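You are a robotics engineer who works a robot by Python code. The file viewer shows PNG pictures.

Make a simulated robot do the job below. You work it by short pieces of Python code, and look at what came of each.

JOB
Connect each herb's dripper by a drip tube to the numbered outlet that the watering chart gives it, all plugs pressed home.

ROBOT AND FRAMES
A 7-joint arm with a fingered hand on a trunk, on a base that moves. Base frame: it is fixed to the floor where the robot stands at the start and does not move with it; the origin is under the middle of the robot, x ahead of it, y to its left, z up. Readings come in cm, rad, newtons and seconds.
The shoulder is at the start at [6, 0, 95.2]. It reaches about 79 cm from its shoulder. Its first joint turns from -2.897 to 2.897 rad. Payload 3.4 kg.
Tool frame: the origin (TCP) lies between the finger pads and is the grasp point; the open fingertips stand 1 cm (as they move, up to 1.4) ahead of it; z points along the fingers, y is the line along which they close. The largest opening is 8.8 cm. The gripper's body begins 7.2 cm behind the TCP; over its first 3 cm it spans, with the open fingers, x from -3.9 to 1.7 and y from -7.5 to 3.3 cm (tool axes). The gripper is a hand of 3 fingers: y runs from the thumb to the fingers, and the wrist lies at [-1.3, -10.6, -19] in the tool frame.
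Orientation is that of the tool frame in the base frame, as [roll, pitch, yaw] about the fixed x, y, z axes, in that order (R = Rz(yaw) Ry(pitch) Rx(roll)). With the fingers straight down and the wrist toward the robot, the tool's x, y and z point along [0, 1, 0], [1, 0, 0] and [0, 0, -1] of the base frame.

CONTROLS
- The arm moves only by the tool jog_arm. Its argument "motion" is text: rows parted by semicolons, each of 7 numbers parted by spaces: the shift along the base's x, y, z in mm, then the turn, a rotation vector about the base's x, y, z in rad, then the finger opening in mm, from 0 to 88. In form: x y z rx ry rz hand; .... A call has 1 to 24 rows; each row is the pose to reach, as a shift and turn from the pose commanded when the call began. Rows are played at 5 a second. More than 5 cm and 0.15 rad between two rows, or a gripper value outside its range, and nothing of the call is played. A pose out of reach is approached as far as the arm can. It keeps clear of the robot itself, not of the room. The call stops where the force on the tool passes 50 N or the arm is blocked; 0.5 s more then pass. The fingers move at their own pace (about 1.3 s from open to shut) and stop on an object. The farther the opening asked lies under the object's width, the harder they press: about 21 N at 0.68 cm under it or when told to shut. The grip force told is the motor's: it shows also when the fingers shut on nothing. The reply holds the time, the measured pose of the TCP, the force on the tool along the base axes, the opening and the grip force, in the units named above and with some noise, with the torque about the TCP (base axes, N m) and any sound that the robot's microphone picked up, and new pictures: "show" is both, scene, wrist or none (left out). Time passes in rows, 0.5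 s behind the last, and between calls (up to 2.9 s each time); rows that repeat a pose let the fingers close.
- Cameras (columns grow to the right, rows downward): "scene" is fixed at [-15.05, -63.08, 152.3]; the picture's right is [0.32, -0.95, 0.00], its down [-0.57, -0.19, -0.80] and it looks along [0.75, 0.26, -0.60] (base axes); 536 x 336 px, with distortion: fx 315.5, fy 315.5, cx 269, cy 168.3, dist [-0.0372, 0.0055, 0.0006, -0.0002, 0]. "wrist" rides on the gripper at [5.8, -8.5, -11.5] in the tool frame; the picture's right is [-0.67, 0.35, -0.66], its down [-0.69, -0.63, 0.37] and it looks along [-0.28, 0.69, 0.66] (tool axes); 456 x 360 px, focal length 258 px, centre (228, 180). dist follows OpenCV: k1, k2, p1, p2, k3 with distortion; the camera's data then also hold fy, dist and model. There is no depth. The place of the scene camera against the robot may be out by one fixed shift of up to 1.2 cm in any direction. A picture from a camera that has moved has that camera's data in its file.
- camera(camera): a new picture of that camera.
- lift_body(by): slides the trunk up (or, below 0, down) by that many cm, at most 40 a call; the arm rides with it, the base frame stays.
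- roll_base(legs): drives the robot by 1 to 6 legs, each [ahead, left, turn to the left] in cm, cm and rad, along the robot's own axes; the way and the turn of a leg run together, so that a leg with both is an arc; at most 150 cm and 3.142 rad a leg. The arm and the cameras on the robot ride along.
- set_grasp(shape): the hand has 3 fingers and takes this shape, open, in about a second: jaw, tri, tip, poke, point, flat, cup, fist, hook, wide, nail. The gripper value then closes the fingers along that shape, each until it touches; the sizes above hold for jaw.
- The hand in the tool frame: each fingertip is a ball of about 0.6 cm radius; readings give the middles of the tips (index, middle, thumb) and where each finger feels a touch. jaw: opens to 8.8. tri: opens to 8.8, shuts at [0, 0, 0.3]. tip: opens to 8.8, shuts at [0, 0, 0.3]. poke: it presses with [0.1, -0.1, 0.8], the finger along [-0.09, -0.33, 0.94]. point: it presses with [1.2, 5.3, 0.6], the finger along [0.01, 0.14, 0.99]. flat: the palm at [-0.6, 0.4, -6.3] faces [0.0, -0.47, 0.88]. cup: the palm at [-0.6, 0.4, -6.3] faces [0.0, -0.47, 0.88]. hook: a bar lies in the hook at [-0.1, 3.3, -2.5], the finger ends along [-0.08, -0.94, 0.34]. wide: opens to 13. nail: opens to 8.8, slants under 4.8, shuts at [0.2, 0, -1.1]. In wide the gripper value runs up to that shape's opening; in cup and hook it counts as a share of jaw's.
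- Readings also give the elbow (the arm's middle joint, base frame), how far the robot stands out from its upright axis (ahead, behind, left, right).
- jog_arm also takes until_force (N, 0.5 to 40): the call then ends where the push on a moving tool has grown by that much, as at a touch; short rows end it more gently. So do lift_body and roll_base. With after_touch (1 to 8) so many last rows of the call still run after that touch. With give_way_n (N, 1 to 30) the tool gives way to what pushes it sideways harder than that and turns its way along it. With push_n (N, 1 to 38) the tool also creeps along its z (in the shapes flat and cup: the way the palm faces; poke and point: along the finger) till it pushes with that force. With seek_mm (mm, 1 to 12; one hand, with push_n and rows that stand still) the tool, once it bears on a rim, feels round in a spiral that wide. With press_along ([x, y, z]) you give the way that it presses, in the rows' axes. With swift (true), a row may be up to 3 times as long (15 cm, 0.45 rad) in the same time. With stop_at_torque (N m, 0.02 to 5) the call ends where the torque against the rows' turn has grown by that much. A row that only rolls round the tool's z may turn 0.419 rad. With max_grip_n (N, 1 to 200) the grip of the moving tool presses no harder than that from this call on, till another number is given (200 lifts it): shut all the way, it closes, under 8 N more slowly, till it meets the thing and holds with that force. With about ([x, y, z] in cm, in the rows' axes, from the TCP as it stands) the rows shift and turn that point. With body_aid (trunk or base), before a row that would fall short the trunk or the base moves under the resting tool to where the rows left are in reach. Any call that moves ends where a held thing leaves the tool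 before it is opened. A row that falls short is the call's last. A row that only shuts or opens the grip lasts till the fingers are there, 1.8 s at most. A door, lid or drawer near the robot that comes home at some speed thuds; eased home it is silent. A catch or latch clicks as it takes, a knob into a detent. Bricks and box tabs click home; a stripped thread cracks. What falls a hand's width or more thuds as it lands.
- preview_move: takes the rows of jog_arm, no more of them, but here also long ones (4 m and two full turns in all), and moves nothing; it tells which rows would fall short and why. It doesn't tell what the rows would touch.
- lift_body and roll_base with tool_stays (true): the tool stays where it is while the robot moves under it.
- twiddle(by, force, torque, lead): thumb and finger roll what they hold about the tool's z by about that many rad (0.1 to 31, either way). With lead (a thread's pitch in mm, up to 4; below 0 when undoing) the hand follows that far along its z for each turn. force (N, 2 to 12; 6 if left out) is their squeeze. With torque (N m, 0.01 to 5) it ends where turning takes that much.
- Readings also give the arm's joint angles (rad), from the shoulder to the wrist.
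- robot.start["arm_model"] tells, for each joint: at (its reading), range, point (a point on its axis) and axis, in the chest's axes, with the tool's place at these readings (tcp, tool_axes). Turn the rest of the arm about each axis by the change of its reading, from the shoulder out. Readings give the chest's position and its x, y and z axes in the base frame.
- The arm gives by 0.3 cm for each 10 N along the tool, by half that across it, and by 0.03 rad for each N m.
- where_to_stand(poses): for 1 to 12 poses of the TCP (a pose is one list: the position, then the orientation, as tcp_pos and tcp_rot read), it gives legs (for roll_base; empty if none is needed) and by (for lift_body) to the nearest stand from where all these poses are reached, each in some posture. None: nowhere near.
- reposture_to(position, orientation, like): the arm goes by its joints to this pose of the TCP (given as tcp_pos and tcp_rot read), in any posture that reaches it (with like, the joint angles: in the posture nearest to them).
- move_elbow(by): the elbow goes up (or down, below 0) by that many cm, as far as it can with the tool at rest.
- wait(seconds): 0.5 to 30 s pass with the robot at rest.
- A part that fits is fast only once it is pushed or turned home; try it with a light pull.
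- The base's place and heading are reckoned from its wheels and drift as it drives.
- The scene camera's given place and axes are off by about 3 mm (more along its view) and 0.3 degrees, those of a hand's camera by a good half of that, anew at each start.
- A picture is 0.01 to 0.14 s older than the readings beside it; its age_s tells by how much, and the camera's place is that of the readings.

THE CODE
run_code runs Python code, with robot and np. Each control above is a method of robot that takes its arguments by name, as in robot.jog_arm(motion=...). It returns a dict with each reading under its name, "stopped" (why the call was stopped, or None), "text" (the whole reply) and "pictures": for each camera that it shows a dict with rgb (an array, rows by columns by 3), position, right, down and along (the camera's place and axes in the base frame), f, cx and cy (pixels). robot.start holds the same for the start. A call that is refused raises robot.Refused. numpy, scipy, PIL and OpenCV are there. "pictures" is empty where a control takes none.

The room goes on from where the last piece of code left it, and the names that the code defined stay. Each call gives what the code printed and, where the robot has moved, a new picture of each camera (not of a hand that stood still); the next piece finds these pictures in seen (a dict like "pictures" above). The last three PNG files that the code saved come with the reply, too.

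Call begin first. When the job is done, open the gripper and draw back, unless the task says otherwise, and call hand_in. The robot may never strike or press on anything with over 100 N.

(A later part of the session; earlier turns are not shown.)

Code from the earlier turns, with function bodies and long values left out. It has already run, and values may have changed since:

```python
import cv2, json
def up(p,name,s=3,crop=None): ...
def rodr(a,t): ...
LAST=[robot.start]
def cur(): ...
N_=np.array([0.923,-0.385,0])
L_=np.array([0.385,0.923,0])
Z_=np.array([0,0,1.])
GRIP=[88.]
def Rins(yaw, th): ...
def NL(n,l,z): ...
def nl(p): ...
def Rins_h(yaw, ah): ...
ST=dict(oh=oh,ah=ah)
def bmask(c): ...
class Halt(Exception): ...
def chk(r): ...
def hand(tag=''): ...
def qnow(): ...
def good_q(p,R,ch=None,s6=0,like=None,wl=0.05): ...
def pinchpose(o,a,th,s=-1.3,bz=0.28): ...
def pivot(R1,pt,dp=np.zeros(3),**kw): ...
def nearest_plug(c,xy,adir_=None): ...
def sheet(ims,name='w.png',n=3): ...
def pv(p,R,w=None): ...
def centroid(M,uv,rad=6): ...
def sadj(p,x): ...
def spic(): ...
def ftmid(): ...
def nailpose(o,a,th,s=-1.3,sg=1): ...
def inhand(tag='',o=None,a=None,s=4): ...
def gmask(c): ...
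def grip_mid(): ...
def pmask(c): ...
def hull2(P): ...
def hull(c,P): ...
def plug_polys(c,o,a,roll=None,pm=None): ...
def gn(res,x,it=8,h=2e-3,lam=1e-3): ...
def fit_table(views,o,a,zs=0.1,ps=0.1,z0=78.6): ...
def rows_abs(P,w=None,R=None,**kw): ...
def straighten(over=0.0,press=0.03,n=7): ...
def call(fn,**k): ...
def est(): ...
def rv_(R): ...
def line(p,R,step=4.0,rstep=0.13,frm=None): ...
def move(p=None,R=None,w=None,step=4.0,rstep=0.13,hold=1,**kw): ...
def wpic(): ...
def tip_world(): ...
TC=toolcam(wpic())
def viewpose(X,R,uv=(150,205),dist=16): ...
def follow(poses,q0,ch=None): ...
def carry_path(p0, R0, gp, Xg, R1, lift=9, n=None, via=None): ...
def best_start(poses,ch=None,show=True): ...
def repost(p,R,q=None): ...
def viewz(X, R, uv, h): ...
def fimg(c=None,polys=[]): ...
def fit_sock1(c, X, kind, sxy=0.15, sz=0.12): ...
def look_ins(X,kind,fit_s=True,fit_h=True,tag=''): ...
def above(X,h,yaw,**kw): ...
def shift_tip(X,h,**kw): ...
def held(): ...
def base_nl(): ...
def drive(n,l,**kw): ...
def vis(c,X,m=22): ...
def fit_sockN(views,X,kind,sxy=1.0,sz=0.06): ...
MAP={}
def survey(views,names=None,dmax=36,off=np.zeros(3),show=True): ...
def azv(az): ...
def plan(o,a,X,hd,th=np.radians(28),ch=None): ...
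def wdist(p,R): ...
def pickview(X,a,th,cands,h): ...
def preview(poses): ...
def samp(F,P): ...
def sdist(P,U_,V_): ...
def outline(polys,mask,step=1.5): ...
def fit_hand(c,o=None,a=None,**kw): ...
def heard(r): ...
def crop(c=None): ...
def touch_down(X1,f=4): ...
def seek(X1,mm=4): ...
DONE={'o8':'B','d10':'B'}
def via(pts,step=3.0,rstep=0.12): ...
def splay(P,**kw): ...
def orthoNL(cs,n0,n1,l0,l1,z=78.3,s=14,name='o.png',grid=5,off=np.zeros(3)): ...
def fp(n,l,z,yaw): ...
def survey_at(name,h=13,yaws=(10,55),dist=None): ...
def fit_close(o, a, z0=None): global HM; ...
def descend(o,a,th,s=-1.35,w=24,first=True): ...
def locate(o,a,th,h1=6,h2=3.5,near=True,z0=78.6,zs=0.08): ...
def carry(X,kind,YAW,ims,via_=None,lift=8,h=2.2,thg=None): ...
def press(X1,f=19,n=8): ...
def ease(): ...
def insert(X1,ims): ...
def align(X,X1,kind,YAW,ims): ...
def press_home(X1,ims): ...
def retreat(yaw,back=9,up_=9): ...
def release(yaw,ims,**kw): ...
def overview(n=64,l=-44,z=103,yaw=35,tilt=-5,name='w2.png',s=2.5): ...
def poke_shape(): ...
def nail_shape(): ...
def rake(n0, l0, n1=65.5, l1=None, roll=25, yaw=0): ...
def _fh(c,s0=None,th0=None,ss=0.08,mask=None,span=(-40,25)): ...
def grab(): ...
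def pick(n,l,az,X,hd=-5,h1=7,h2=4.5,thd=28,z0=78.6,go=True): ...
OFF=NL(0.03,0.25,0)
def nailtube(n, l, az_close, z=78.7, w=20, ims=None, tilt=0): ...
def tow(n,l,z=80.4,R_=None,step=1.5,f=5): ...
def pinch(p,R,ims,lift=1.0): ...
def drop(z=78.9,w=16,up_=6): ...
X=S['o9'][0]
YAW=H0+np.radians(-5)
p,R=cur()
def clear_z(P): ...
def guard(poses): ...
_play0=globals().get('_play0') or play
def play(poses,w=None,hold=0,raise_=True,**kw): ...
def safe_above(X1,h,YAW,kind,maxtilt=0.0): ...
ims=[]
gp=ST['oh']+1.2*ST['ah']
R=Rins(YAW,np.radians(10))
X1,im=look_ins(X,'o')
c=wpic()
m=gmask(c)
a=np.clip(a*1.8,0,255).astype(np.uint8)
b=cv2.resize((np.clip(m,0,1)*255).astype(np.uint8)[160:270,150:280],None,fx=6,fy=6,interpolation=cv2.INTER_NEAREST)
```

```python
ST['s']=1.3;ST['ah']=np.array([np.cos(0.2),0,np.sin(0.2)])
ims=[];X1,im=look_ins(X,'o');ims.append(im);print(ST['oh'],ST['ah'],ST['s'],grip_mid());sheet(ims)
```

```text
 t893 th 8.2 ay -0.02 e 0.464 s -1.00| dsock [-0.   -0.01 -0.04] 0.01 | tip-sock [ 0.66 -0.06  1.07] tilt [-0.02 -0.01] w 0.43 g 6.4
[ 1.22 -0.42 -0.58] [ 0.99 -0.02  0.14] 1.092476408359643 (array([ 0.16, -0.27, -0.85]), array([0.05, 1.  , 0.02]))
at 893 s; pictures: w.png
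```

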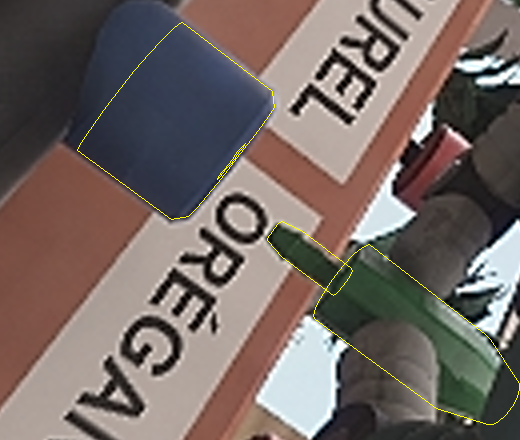

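```python
ims=[]
t,aw=tip_world();move(est()[0]+(X-t)+[0,0,0.5],step=0.4)
X1,im=look_ins(X,'o');ims.append(im)
dep=touch_down((X+X1)/2,4.5);ims.append(crop());hand();sheet(ims)
```

```text
t894 th 6.6 ay -0.04 e 0.409 s -0.88| dsock [-0.13  0.12 -0.03] 0.03 | tip-sock [ 0.05 -0.04  0.67] tilt [-0.05 -0.03] w 0.43 g 5.6
touch: depth -0.01 F [0.5, 0.8, 3.0] g 11.9 stopped in row 10: the force on the tool changed b []
 z 86.29 w 0.5 g 11.9 tips [[0.35, 0.7, -0.99], [-0.8, -0.17, -4.96], [0.16, -1.25, -1.03]] touch [[0.28, 0.33, -0.64], None, [-0.01, -0.74, -0.82]] mF None
at 897 s; pictures: scene, wrist, w.png
```

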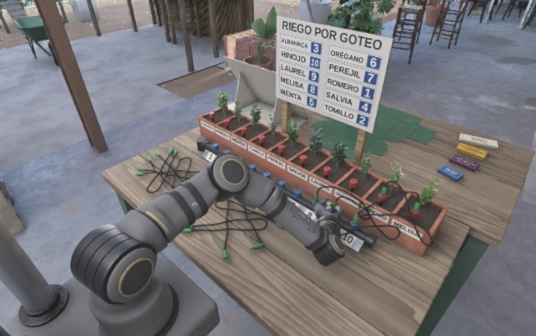

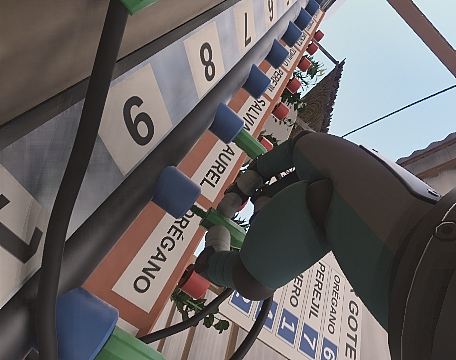

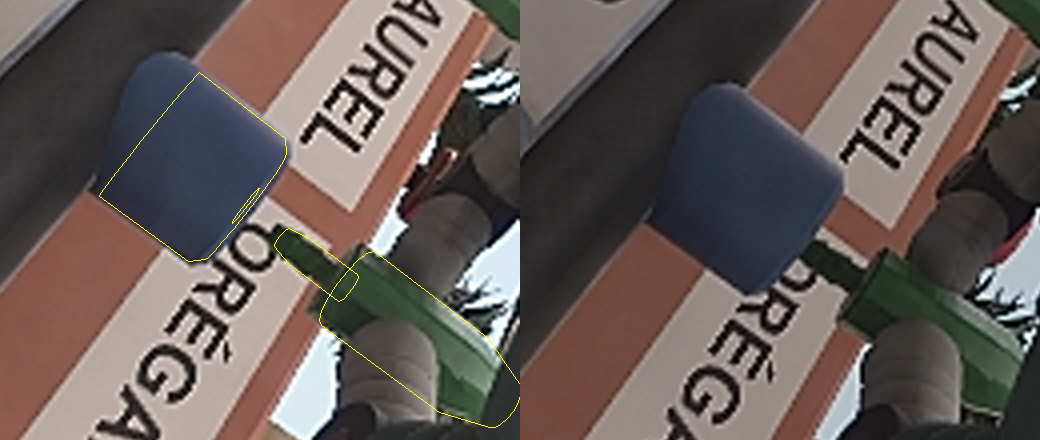

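```python
ims=[];X2=(X+X1)/2
dep,r=seek(X2,4);ims.append(crop());hand();print(r['text'].split('\n')[-1]);sheet(ims)
```

```text
seek: depth 0.86 [-0.51 -0.18 -0.91] F [-0.3, -0.08, 4.91] stopped in row 9: it sank and bears again, or is held from two sides; the commanded pose i []
 z 85.38 w 0.33 g 13.0 tips [[0.33, 0.56, -1.0], [-0.8, -0.17, -4.96], [0.24, -1.18, -1.13]] touch [[0.19, 0.25, -0.61], None, [0.13, -0.79, -0.71]] mF [-0.3, -0.08, 4.91]
stopped in row 9: it sank and bears again, or is held from two sides; the commanded pose is now the measured one
at 916 s; pictures: scene, wrist, w.png
```

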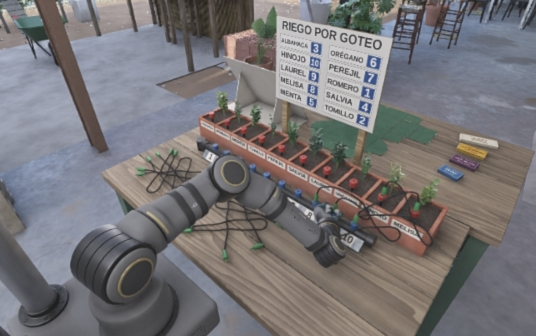

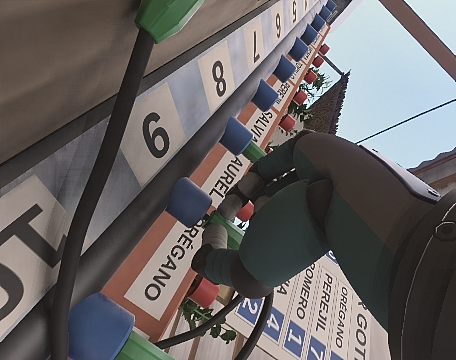

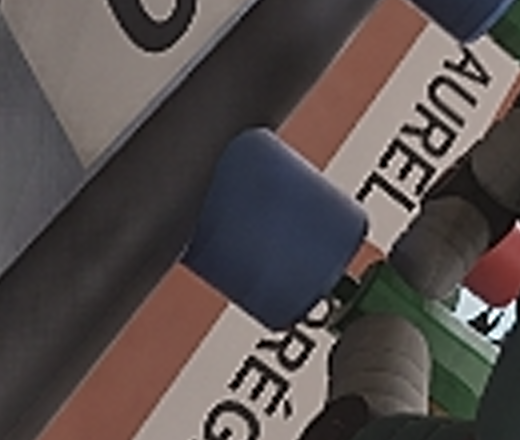

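```python
ims=[]
dep,r=press(X2,16,5);ims.append(crop());hand();sheet(ims);print(nl(cur()[0]+cur()[1]@TC['position']))
```

```text
press: depth 1.32 [ 0.01  0.11 -0.45] F [-1.06, -0.47, 8.32] g 21.0  ['heard: snap']
 z 84.93 w 0.26 g 21.0 tips [[0.33, 0.56, -1.0], [-0.8, -0.17, -4.96], [0.19, -1.16, -1.12]] touch [[0.13, 0.27, -0.69], None, [-0.02, -0.83, -0.59]] mF [-1.06, -0.47, 8.32]
[ 62.58 -41.27  81.63]
at 917 s; pictures: scene, wrist, w.png
```

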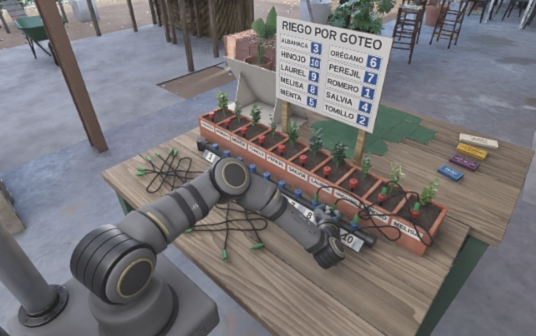

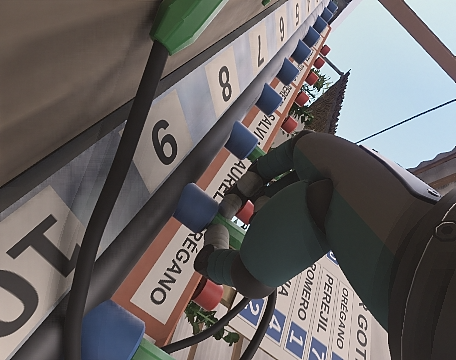

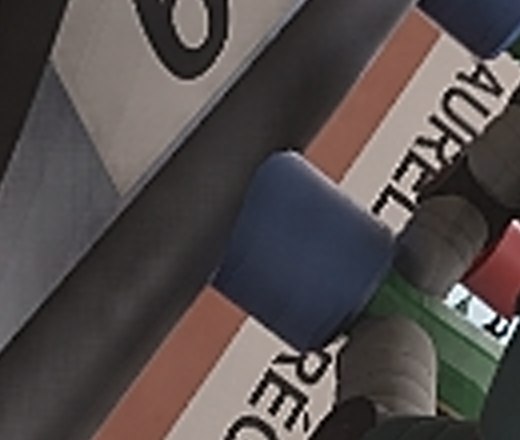

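```python
dep,r=press(X2,16,3);ims=[crop()]
release(YAW,ims);DONE['o9']='M4';c=overview(58,-38,99);sheet(ims)
```

```text
press: depth 1.37 [ 0.    0.   -0.05] F [-0.85, -0.71, 12.97] g 21.1  []
open 2.53 [None, None, [0.37, -1.31, -0.89]] [-0.78, -1.01, 4.62] []
retreat F [0.01, -0.2, 0.22] []
[ 64.03 -21.74  78.65] az -92 255 len 4.4
[ 53.88 -22.02  78.65] az -32 302 len 2.3
[ 66.83 -21.47  78.65] az -28 218 len 4.0
[ 66.38 -33.26  78.65] az 131 238 len 4.2
at 929 s; pictures: scene, wrist, w2.png, w.png
```

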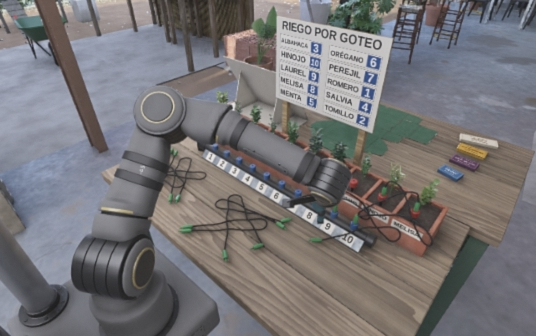

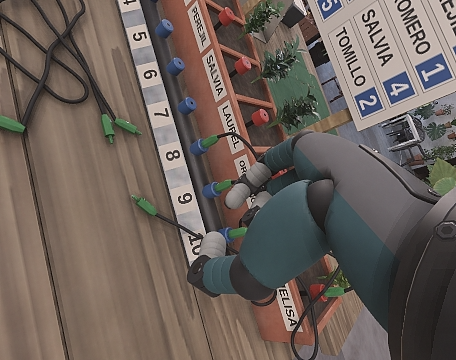

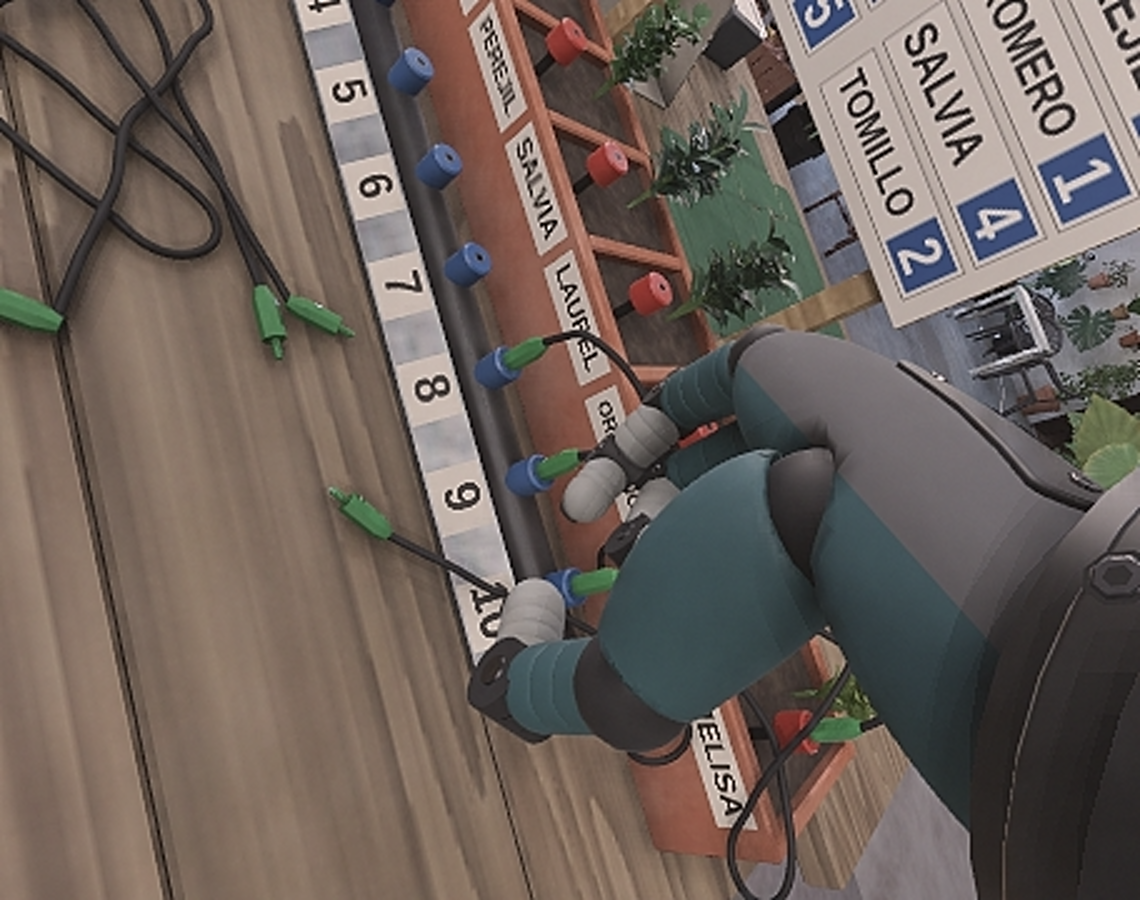

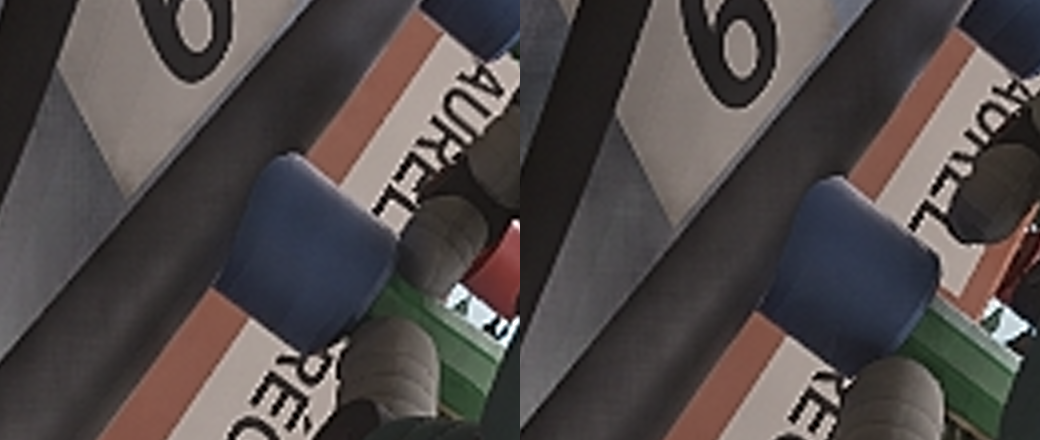

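```python
def handpts(w):
    h=w/20
    P=[(0.3,h+0.6,-1,.65),(0.5,h+1.9,-2.6,.75),(0.8,h*0.6+3.0,-4.8,.9),(0.8,2.2,-8,1.3),(-0.9,h*0.6+2.6,-4.8,.9),(-1.8,2.4,-6,.9),
       (0.2,-h-0.6,-1,.65),(0.2,-h-2.3,-2.6,.9),(0,-4.2,-5.5,1.5),(-3,2.3,-8.5,1.2),(-3,-6,-8.5,1.3),(0.5,-6,-8.5,1.3),(-1.3,-7,-14,4),(-1.3,-10.6,-19,6),(5.8,-8.5,-11.5,2.2)]
    return np.array(P)
def obst_dist(Q):
    # Q: points in NL; distance to fixed things (not the table under the finger tips)
    n,l,z=Q[...,0],Q[...,1],Q[...,2];o=nl(OFF);n=n-o[0];l=l-o[1]
    def box(n0,n1,l0,l1,z1):
        d=np.stack([np.maximum(n0-n,n-n1),np.maximum(l0-l,l-l1),z-z1],-1);return np.linalg.norm(np.maximum(d,0),axis=-1)+np.minimum(d.max(-1),0)
    D=[box(81.2,99,-59.5,41,87.0),np.hypot(np.hypot(n-75.6,z-80.2),np.maximum(np.maximum(-46-l,l-28),0))-1.9]
    for k,v in MAP.items():
        v=nl(v);top=v[2];rr=np.hypot(n-v[0],l-v[1])
        D.append(np.hypot(np.maximum(rr-1.15,0),np.maximum(z-top,0)))
        if k in DONE: D.append(np.hypot(np.maximum(rr-0.62,0),np.maximum(z-top-3.2,0)))
    return np.min(D,0)
def clearance(poses,w=None):
    H=handpts(GRIP[0] if w is None else w);out=[]
    for p,R in poses:
        W=p+H[:,:3]@R.T;Q=np.c_[W@N_,W@L_,W[:,2]];d=obst_dist(Q)-H[:,3];dt=Q[:,2]-78-H[:,3];dt[[0,1,6,7]]=9;d=np.minimum(d,dt)
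        out.append((d.min(),int(d.argmin())))
    return out
def play(poses,w=None,hold=0,raise_=True,free=False,**kw):
    poses=list(poses);guard(poses)
    if not free and not ({'until_force','push_n'}&set(kw)):
        c0=clearance([est()],w)[0][0];cs=clearance(poses,w);j=int(np.argmin([c[0] for c in cs]))
        if cs[j][0]<0.25 and cs[j][0]<c0-0.1: raise Halt('guard: clearance %.1f at hand point %d, row %d of %d'%(cs[j][0],cs[j][1],j+1,len(poses)))
    return _play0(poses,w,hold,raise_,**kw)
print(DONE)
a=azv(131);o=NL(66.4,-33.3,78.6)+1.2*a;th=np.radians(28)
print(clearance([pickview(o-1.2*a,a,th,[(165,165),(190,150),(150,200)],7),pickview(o-1.2*a,a,th,[(140,250),(135,285),(150,325)],4.5),nailpose(o,a,th)],24))
S,ims0=survey_at('d7',h=12,yaws=(10,55)); X=S['d7'][0]
ims=pick(66.4,-33.3,131,X)
sheet(ims+[cv2.resize(i,(520,440)) for i in ims0])
```

```text
{'o8': 'B', 'd10': 'B', 'o10': 'A', 'd9': 'A', 'o9': 'M4'}
[(np.float64(5.373394545616262), 4), (np.float64(0.5219582581065944), 4), (np.float64(1.6500291349087621), 9)]
o6 1 [ 75.79 -12.36  84.1 ] d [-0.09  0.28  0.  ] e 0.045 r 1.06
d6 2 [ 85.24 -14.11  90.36] d [-0.24  0.02  0.01] e 0.021 r 1.21
o7 1 [ 75.69 -19.39  84.1 ] d [-0.07  0.26  0.  ] e 0.047 r 1.06
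d7 2 [ 85.07 -23.94  90.36] d [-0.25  0.07  0.01] e 0.025 r 1.21
o8 1 [ 75.41 -26.73  84.1 ] d [-0.23 -0.07  0.  ] e 0.119 r 1.06
d8 1 [ 85.01 -33.75  90.35] d [-0.14  0.14  0.  ] e 0.013 r 1.22
plan 0.3795881416163875 [ 0.25  1.32 -0.46  0.95 -1.87 -1.4   1.61] (np.float64(0.57), np.float64(0.38), array([ 0.02,  1.17, -0.3 ,  1.1 , -1.13, -0.88, -0.31]))
now [ 0.05  1.31 -1.14  0.32 -1.48 -1.3   1.72]
plug [ 65.99 -32.27  78.54] az 134 pitch 0.20 e 0.044
close fit d [-0.19 -0.21  0.  ] e 0.013
down: tips z 78.69 touch [[-0.18, 1.39, -0.46], None, [-0.24, -2.07, -0.48]] F [0.3, -0.4, 1.6] True
every row is in reach
at 943 s; pictures: scene, wrist, w.png
```

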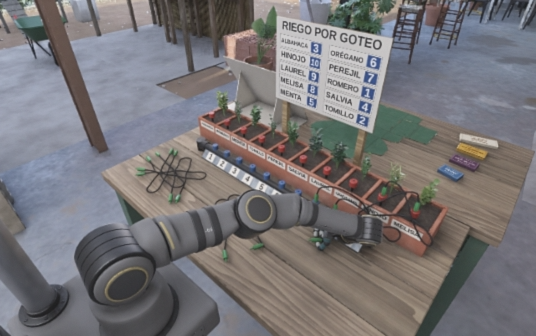

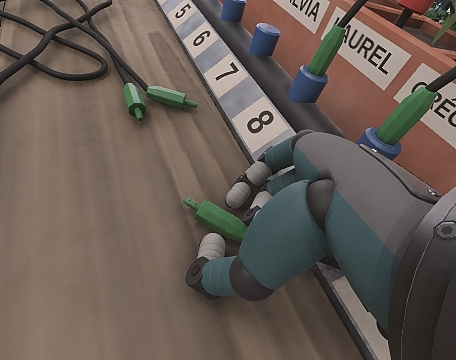

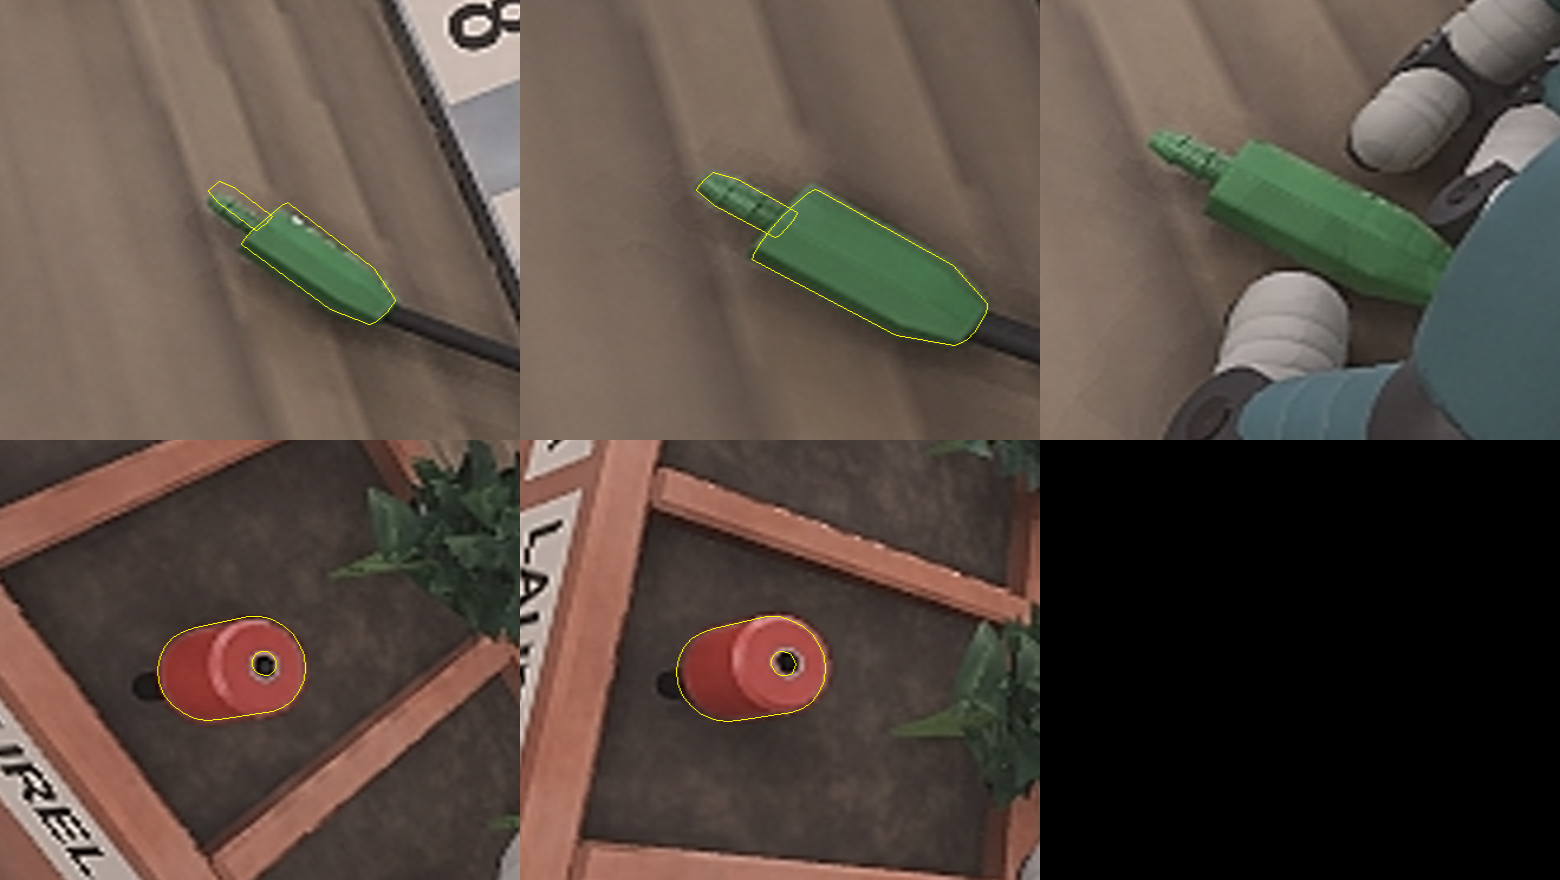

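```python
ims=[]
try:
    ims.append(grab()); X1=carry(X,'d',YAW,ims,lift=12,h=2.5,via_=-5*N_)
    X2=align(X,X1,'d',YAW,ims); dep=touch_down(X2,4.5);ims.append(crop())
finally: sheet(ims)
```

```text
shut w 0.79 g 3.0 [[0.08, 0.61, -0.85], None, [0.07, -0.89, -0.89]]
lift th 33.3 ay 0.01 e 0.269 off 0.09 s -1.36 w 0.58 g 8.7 tip px [179.95 203.7 ]
 t949 th 20.9 ay 0.03 e 0.443 s -1.47| dsock [-0.    0.02 -0.02] 0.01 | tip-sock [-0.57  0.11  2.55] tilt [-0.21  0.04] w 0.58 g 9.4
 t951 th 29.9 ay 0.05 e 0.358 s -1.56| dsock [ 0.12 -0.02  0.04] 0.02 | tip-sock [0.36 0.1  0.41] tilt [0.16 0.01] w 0.57 g 9.2
touch: depth 0.28 F [-1.0, -1.5, -0.7] g 19.0 stopped in row 11: the force on the tool changed b []
at 954 s; pictures: scene, wrist, w.png
```

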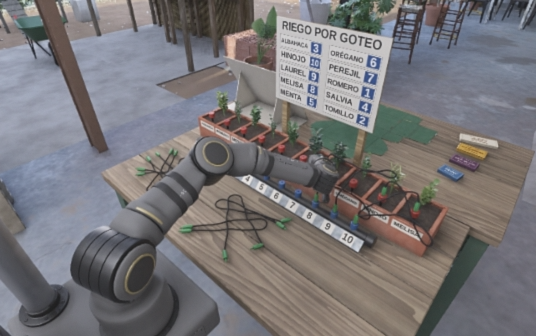

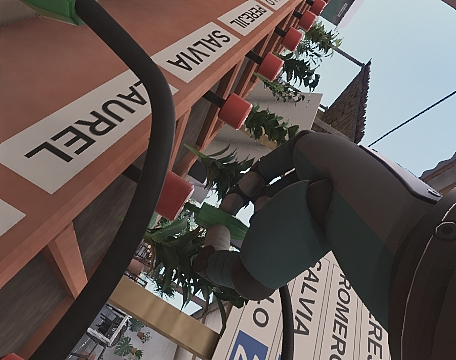

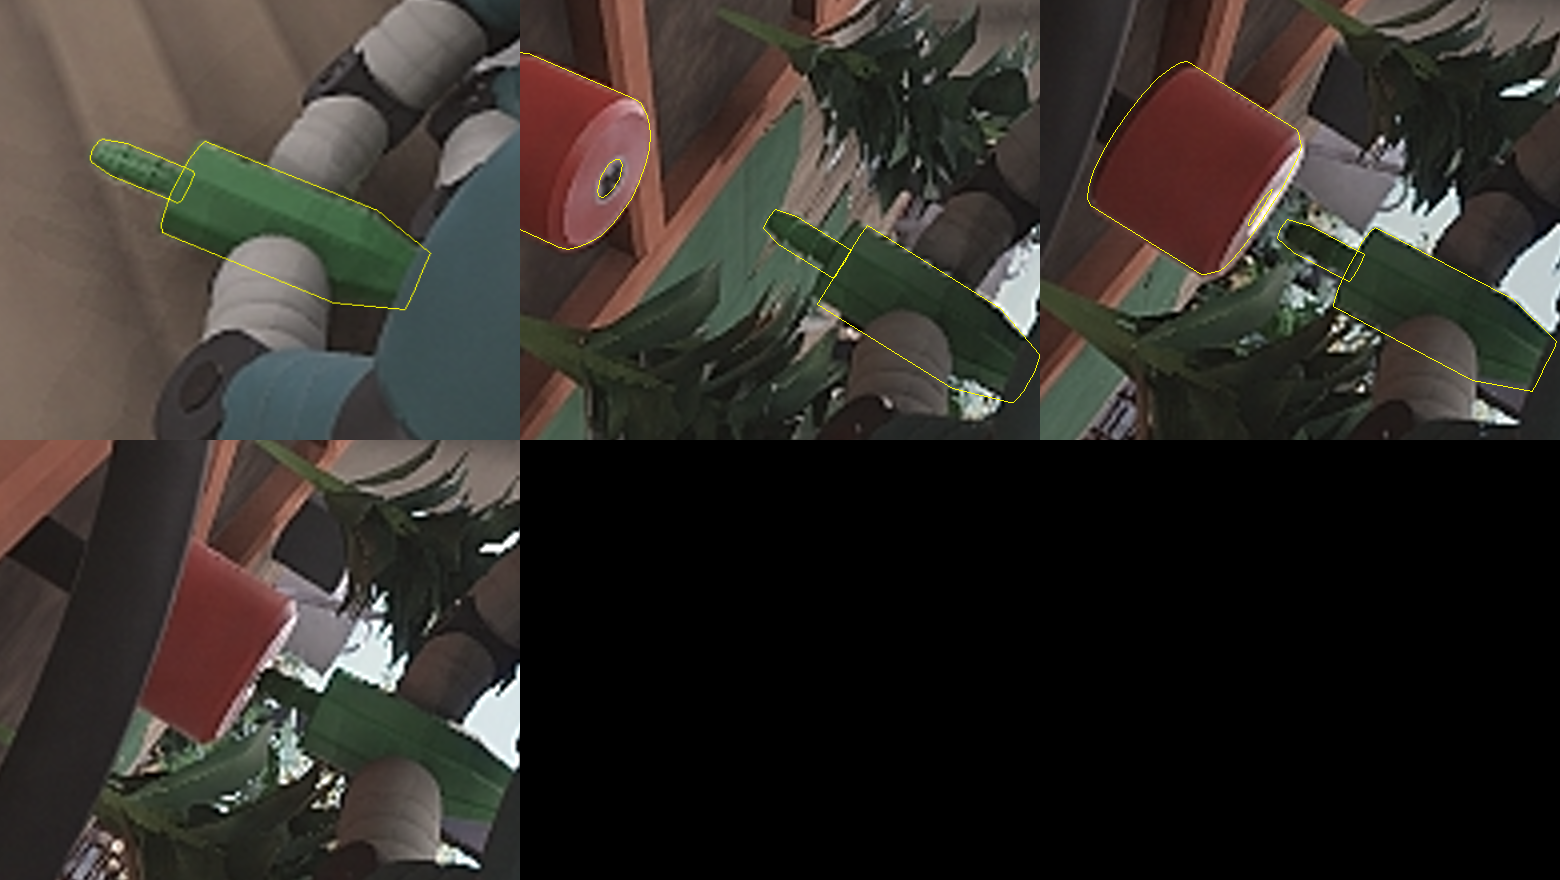

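```python
ims=[];hand();print(clearance([est()]), nl(cur()[0]+cur()[1]@TC['position']))
move(est()[0]+[0,0,0.5],step=0.3)
X1,im=look_ins(X,'d',fit_s=False);ims.append(im)
safe_above(X,0.4,YAW,'d')
X1,im=look_ins(X,'d');ims.append(im)
dep=touch_down((X+X1)/2,4.5);ims.append(crop());hand();sheet(ims)
```

```text
z 92.68 w 0.59 g 19.0 tips [[0.31, 0.53, -1.09], [-0.7, -0.21, -5.0], [0.24, -1.24, -1.17]] touch [[0.29, 0.27, -1.0], None, [0.14, -0.71, -1.15]] mF None
[(np.float64(1.7380794857718826), 0)] [ 72.22 -31.51  91.72]
 t955 th 24.5 ay -0.00 e 0.370 s -1.40| dsock [0. 0. 0.] 0.00 | tip-sock [-0.1  -0.04  0.34] tilt [ 0.06 -0.03] w 0.59 g 9.1
 t957 th 21.6 ay -0.02 e 0.491 s -1.15| dsock [ 0.03  0.08 -0.04] 0.03 | tip-sock [-0.19 -0.11  0.7 ] tilt [-0.05 -0.01] w 0.6 g 8.8
touch: depth -0.30 F [0.5, 0.6, 1.9] g 16.1 stopped in row 10: the force on the tool changed b []
 z 92.77 w 0.59 g 16.1 tips [[0.29, 0.65, -0.98], [-0.7, -0.21, -5.0], [0.22, -1.18, -1.16]] touch [[0.3, 0.34, -0.95], None, [0.18, -0.7, -1.06]] mF None
at 960 s; pictures: scene, wrist, w.png
```

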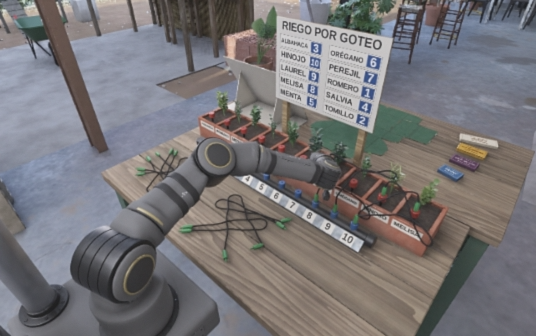

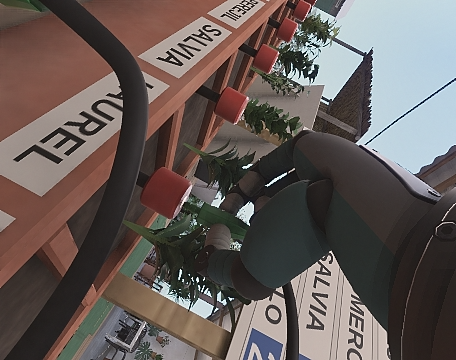

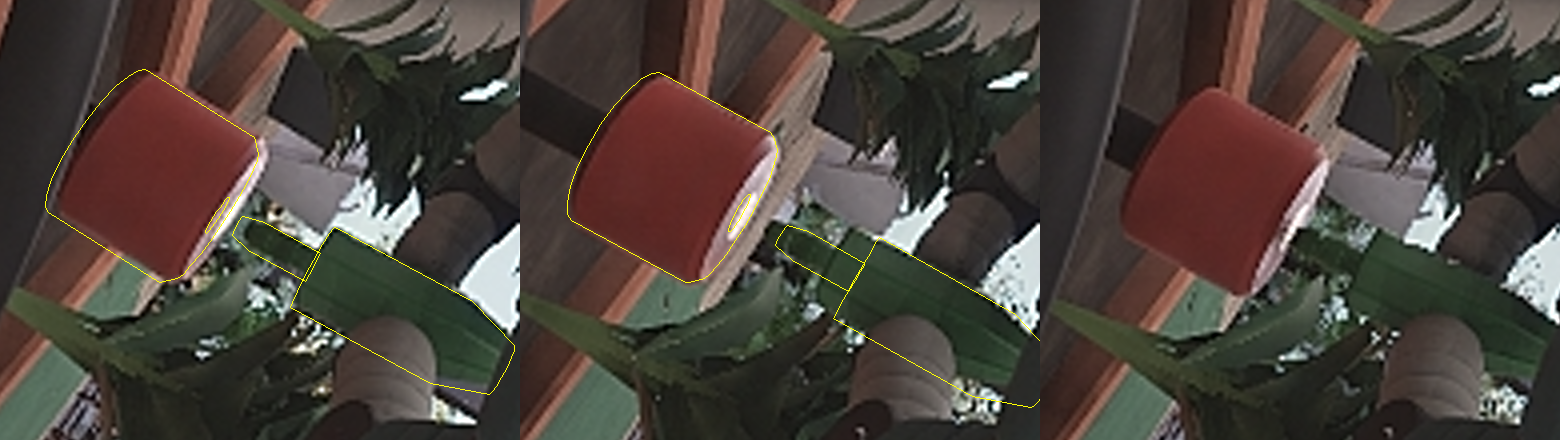

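```python
ims=[]
def retouch(d,f=4.5,up_=0.25,n=14):
    p,R=est();z0=p[2];p=p+d
    P=[(est()[0]+[0,0,up_],R)]+[(p+[0,0,up_],R)]*2
    play(P,free=True,hold=1);ims.append(crop())
    r=play([(p+[0,0,up_-0.12*(i+1)],R) for i in range(n)],until_force=f,raise_=False)
    print('retouch dz %.2f'%(cur()[0][2]-z0),'F',r['wrist_force'],'g',r['grip_force'],heard(r));ims.append(crop())
retouch(0.24*azv(120));hand();sheet(ims)
```

```text
retouch dz 0.04 F [-0.5, 0.1, 1.7] g 17.3 []
 z 92.81 w 0.56 g 17.3 tips [[0.43, 0.71, -1.02], [-0.7, -0.21, -5.0], [0.22, -1.18, -1.16]] touch [[0.46, 0.44, -0.92], None, [0.24, -0.78, -1.02]] mF None
at 963 s; pictures: scene, wrist, w.png
```

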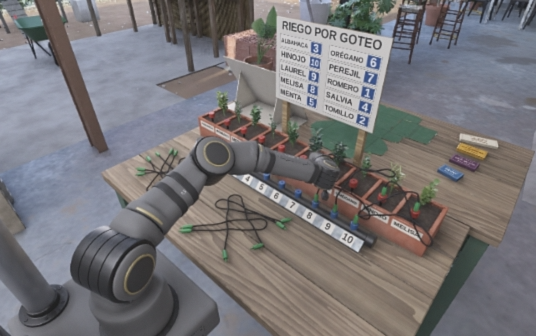

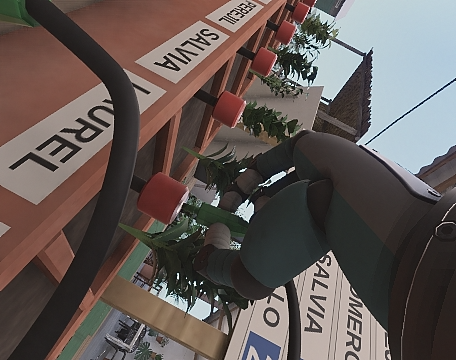

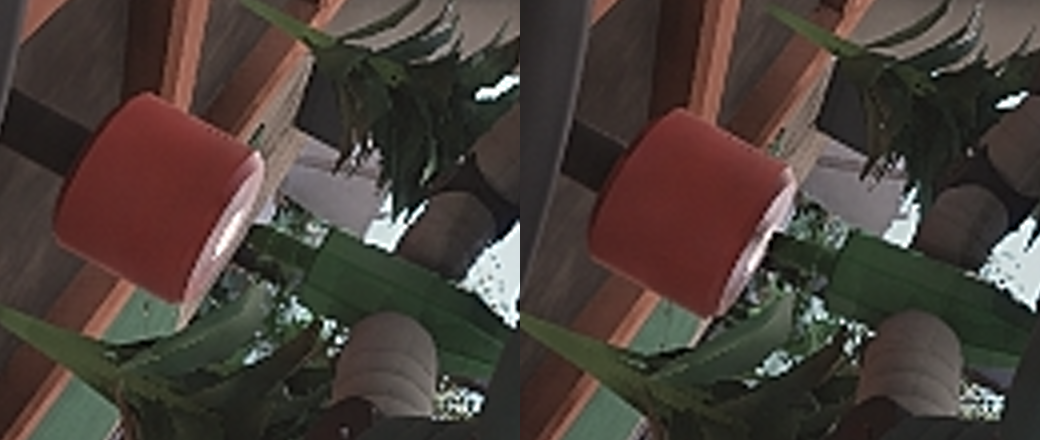

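```python
ims=[]
retouch(-0.2*azv(30),f=3.5)
z0=cur()[0][2]
dep,r=seek(X,4);ims.append(crop());hand();sheet(ims)
```

```text
retouch dz -0.05 F [0.3, 0.7, 0.0] g 12.7 []
seek: depth 0.50 [-0.   -0.17 -0.88] F [-0.06, -1.2, 5.64]  []
 z 91.88 w 0.46 g 20.1 tips [[0.29, 0.72, -1.0], [-0.7, -0.21, -5.0], [0.28, -1.08, -1.17]] touch [[0.23, 0.42, -0.99], None, [0.27, -0.81, -1.12]] mF [-0.06, -1.2, 5.64]
at 984 s; pictures: scene, wrist, w.png
```

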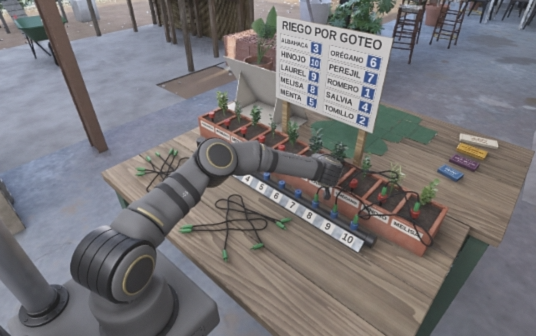

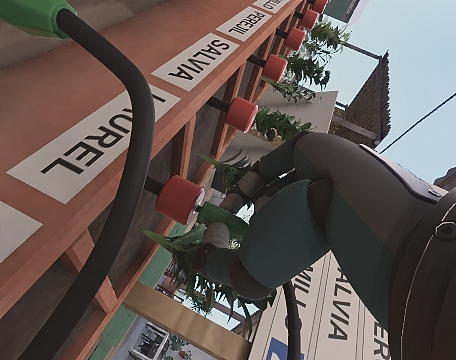

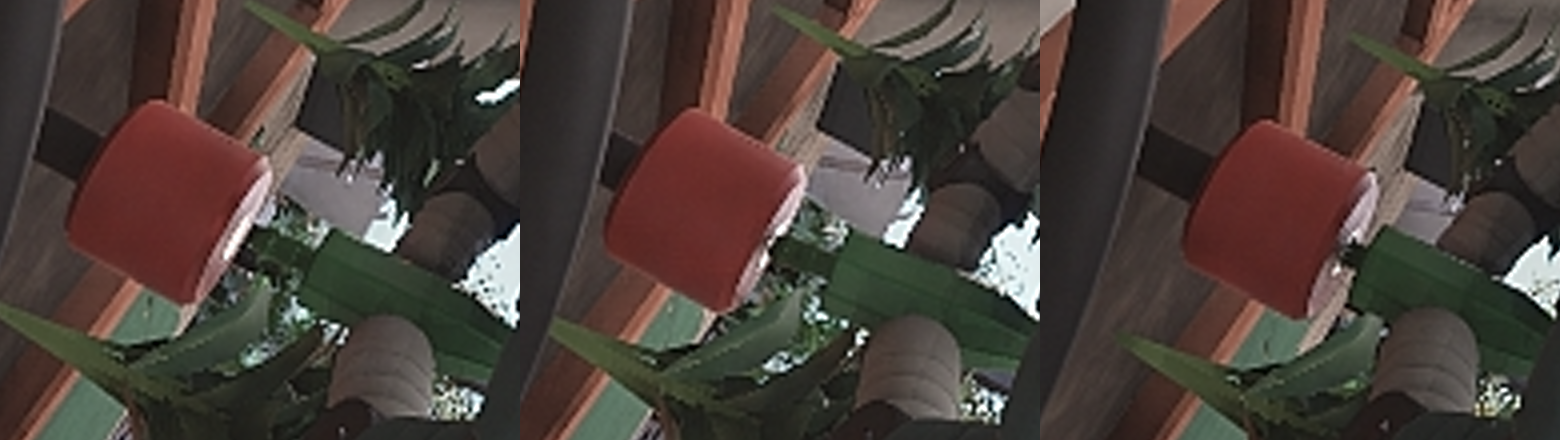

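```python
ims=[]
ok=press_home(X,ims);hand();print(ok)
if ok: release(YAW,ims);DONE['d7']='M4';c=overview(56,-20,104)
sheet(ims)
```

```text
press: depth 1.13 [ 0.09 -0.05 -0.63] F [3.35, -0.2, 12.63] g 21.3  ['heard: snap']
press: depth 1.22 [ 0.01  0.14 -0.05] F [1.74, 0.32, 16.63] g 21.2  []
 z 91.16 w 0.62 g 21.2 tips [[0.37, 0.61, -1.15], [-0.7, -0.21, -5.0], [0.14, -1.12, -1.36]] touch [[0.31, 0.41, -1.05], None, [0.03, -0.73, -1.28]] mF [1.74, 0.32, 16.63]
True
open 2.46 [None, [-1.13, 0.34, -2.3], None] [-1.15, 1.0, 3.15] []
retreat F [0.06, 0.03, -0.02] []
[ 65.34 -21.44  78.65] az 1 420 len 5.5
[ 53.23 -21.52  78.65] az 154 422 len 4.2
at 999 s; pictures: scene, wrist, w2.png, w.png
```

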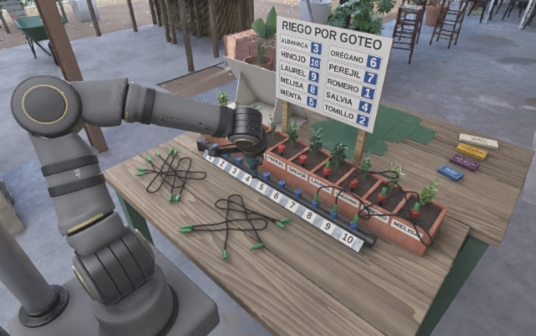

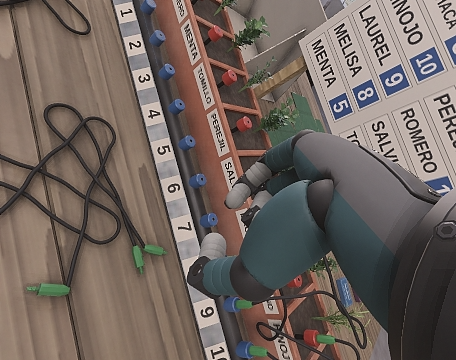

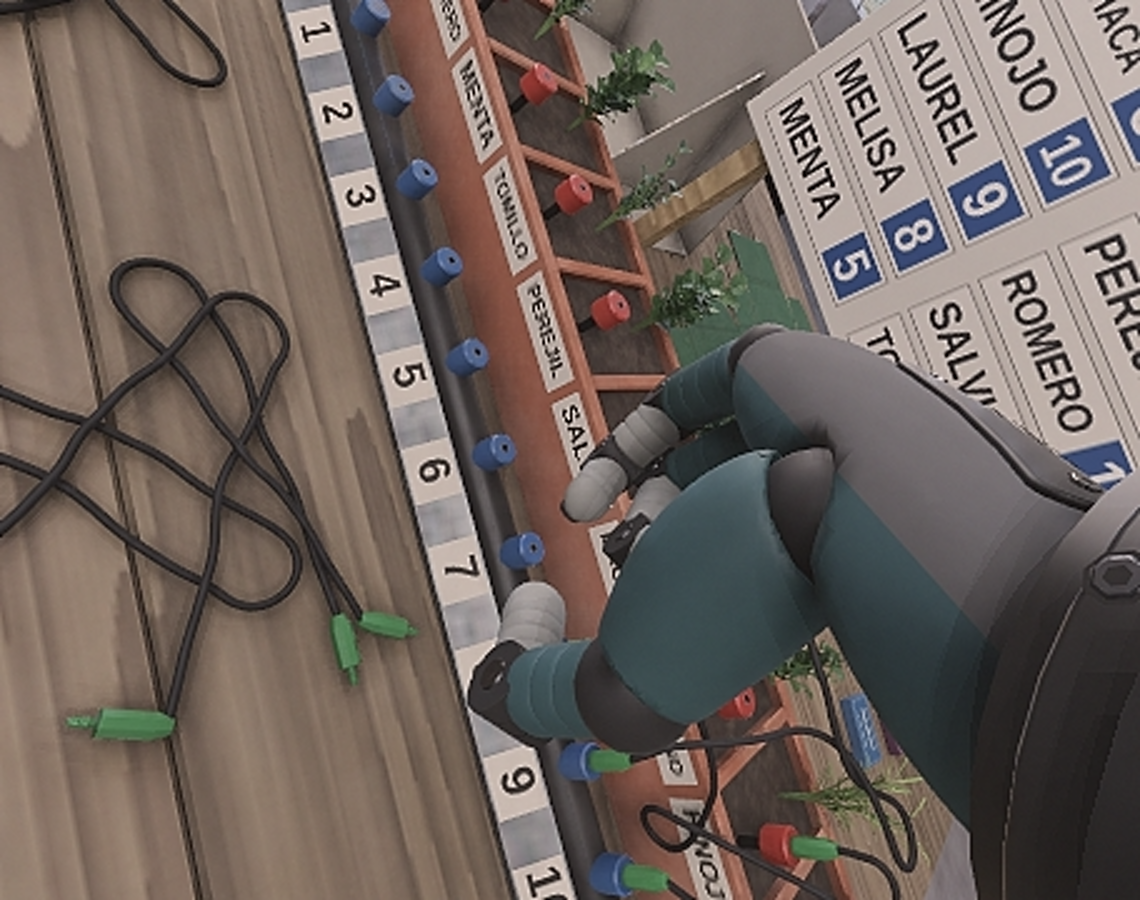

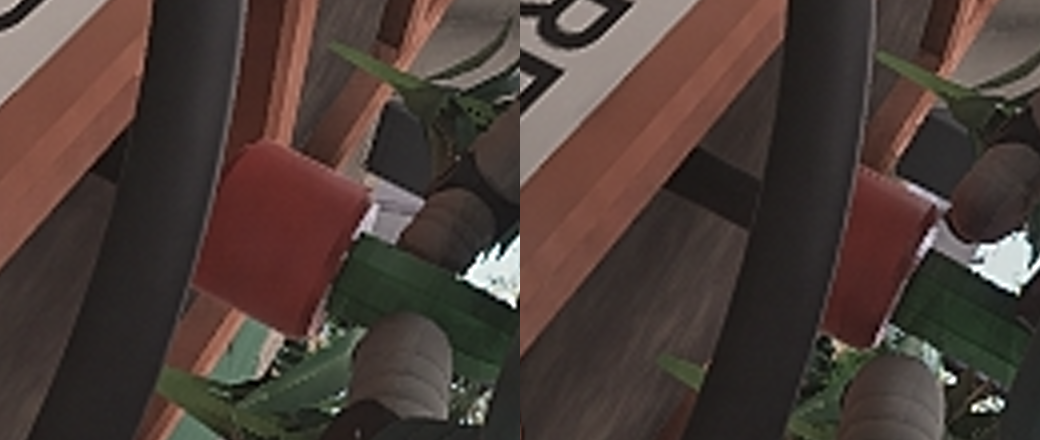

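```python
c1=overview(52,-14,96,yaw=35,tilt=-5,name='w2.png')
o=orthoNL([c1],40,72,-28,10,z=78.4,s=26,name='o.png')
up(spic(),'s.png',5,(280,140,450,270))
```

```text
[48.84 14.71 78.65] az 52 123 len 2.8
[50.31 13.22 78.65] az 40 433 len 4.5
[ 44.83 -16.8   78.65] az -125 919 len 4.2
[ 53.23 -21.54  78.65] az 154 466 len 4.3
at 1001 s; pictures: scene, wrist, w2.png, o.png, s.png
```

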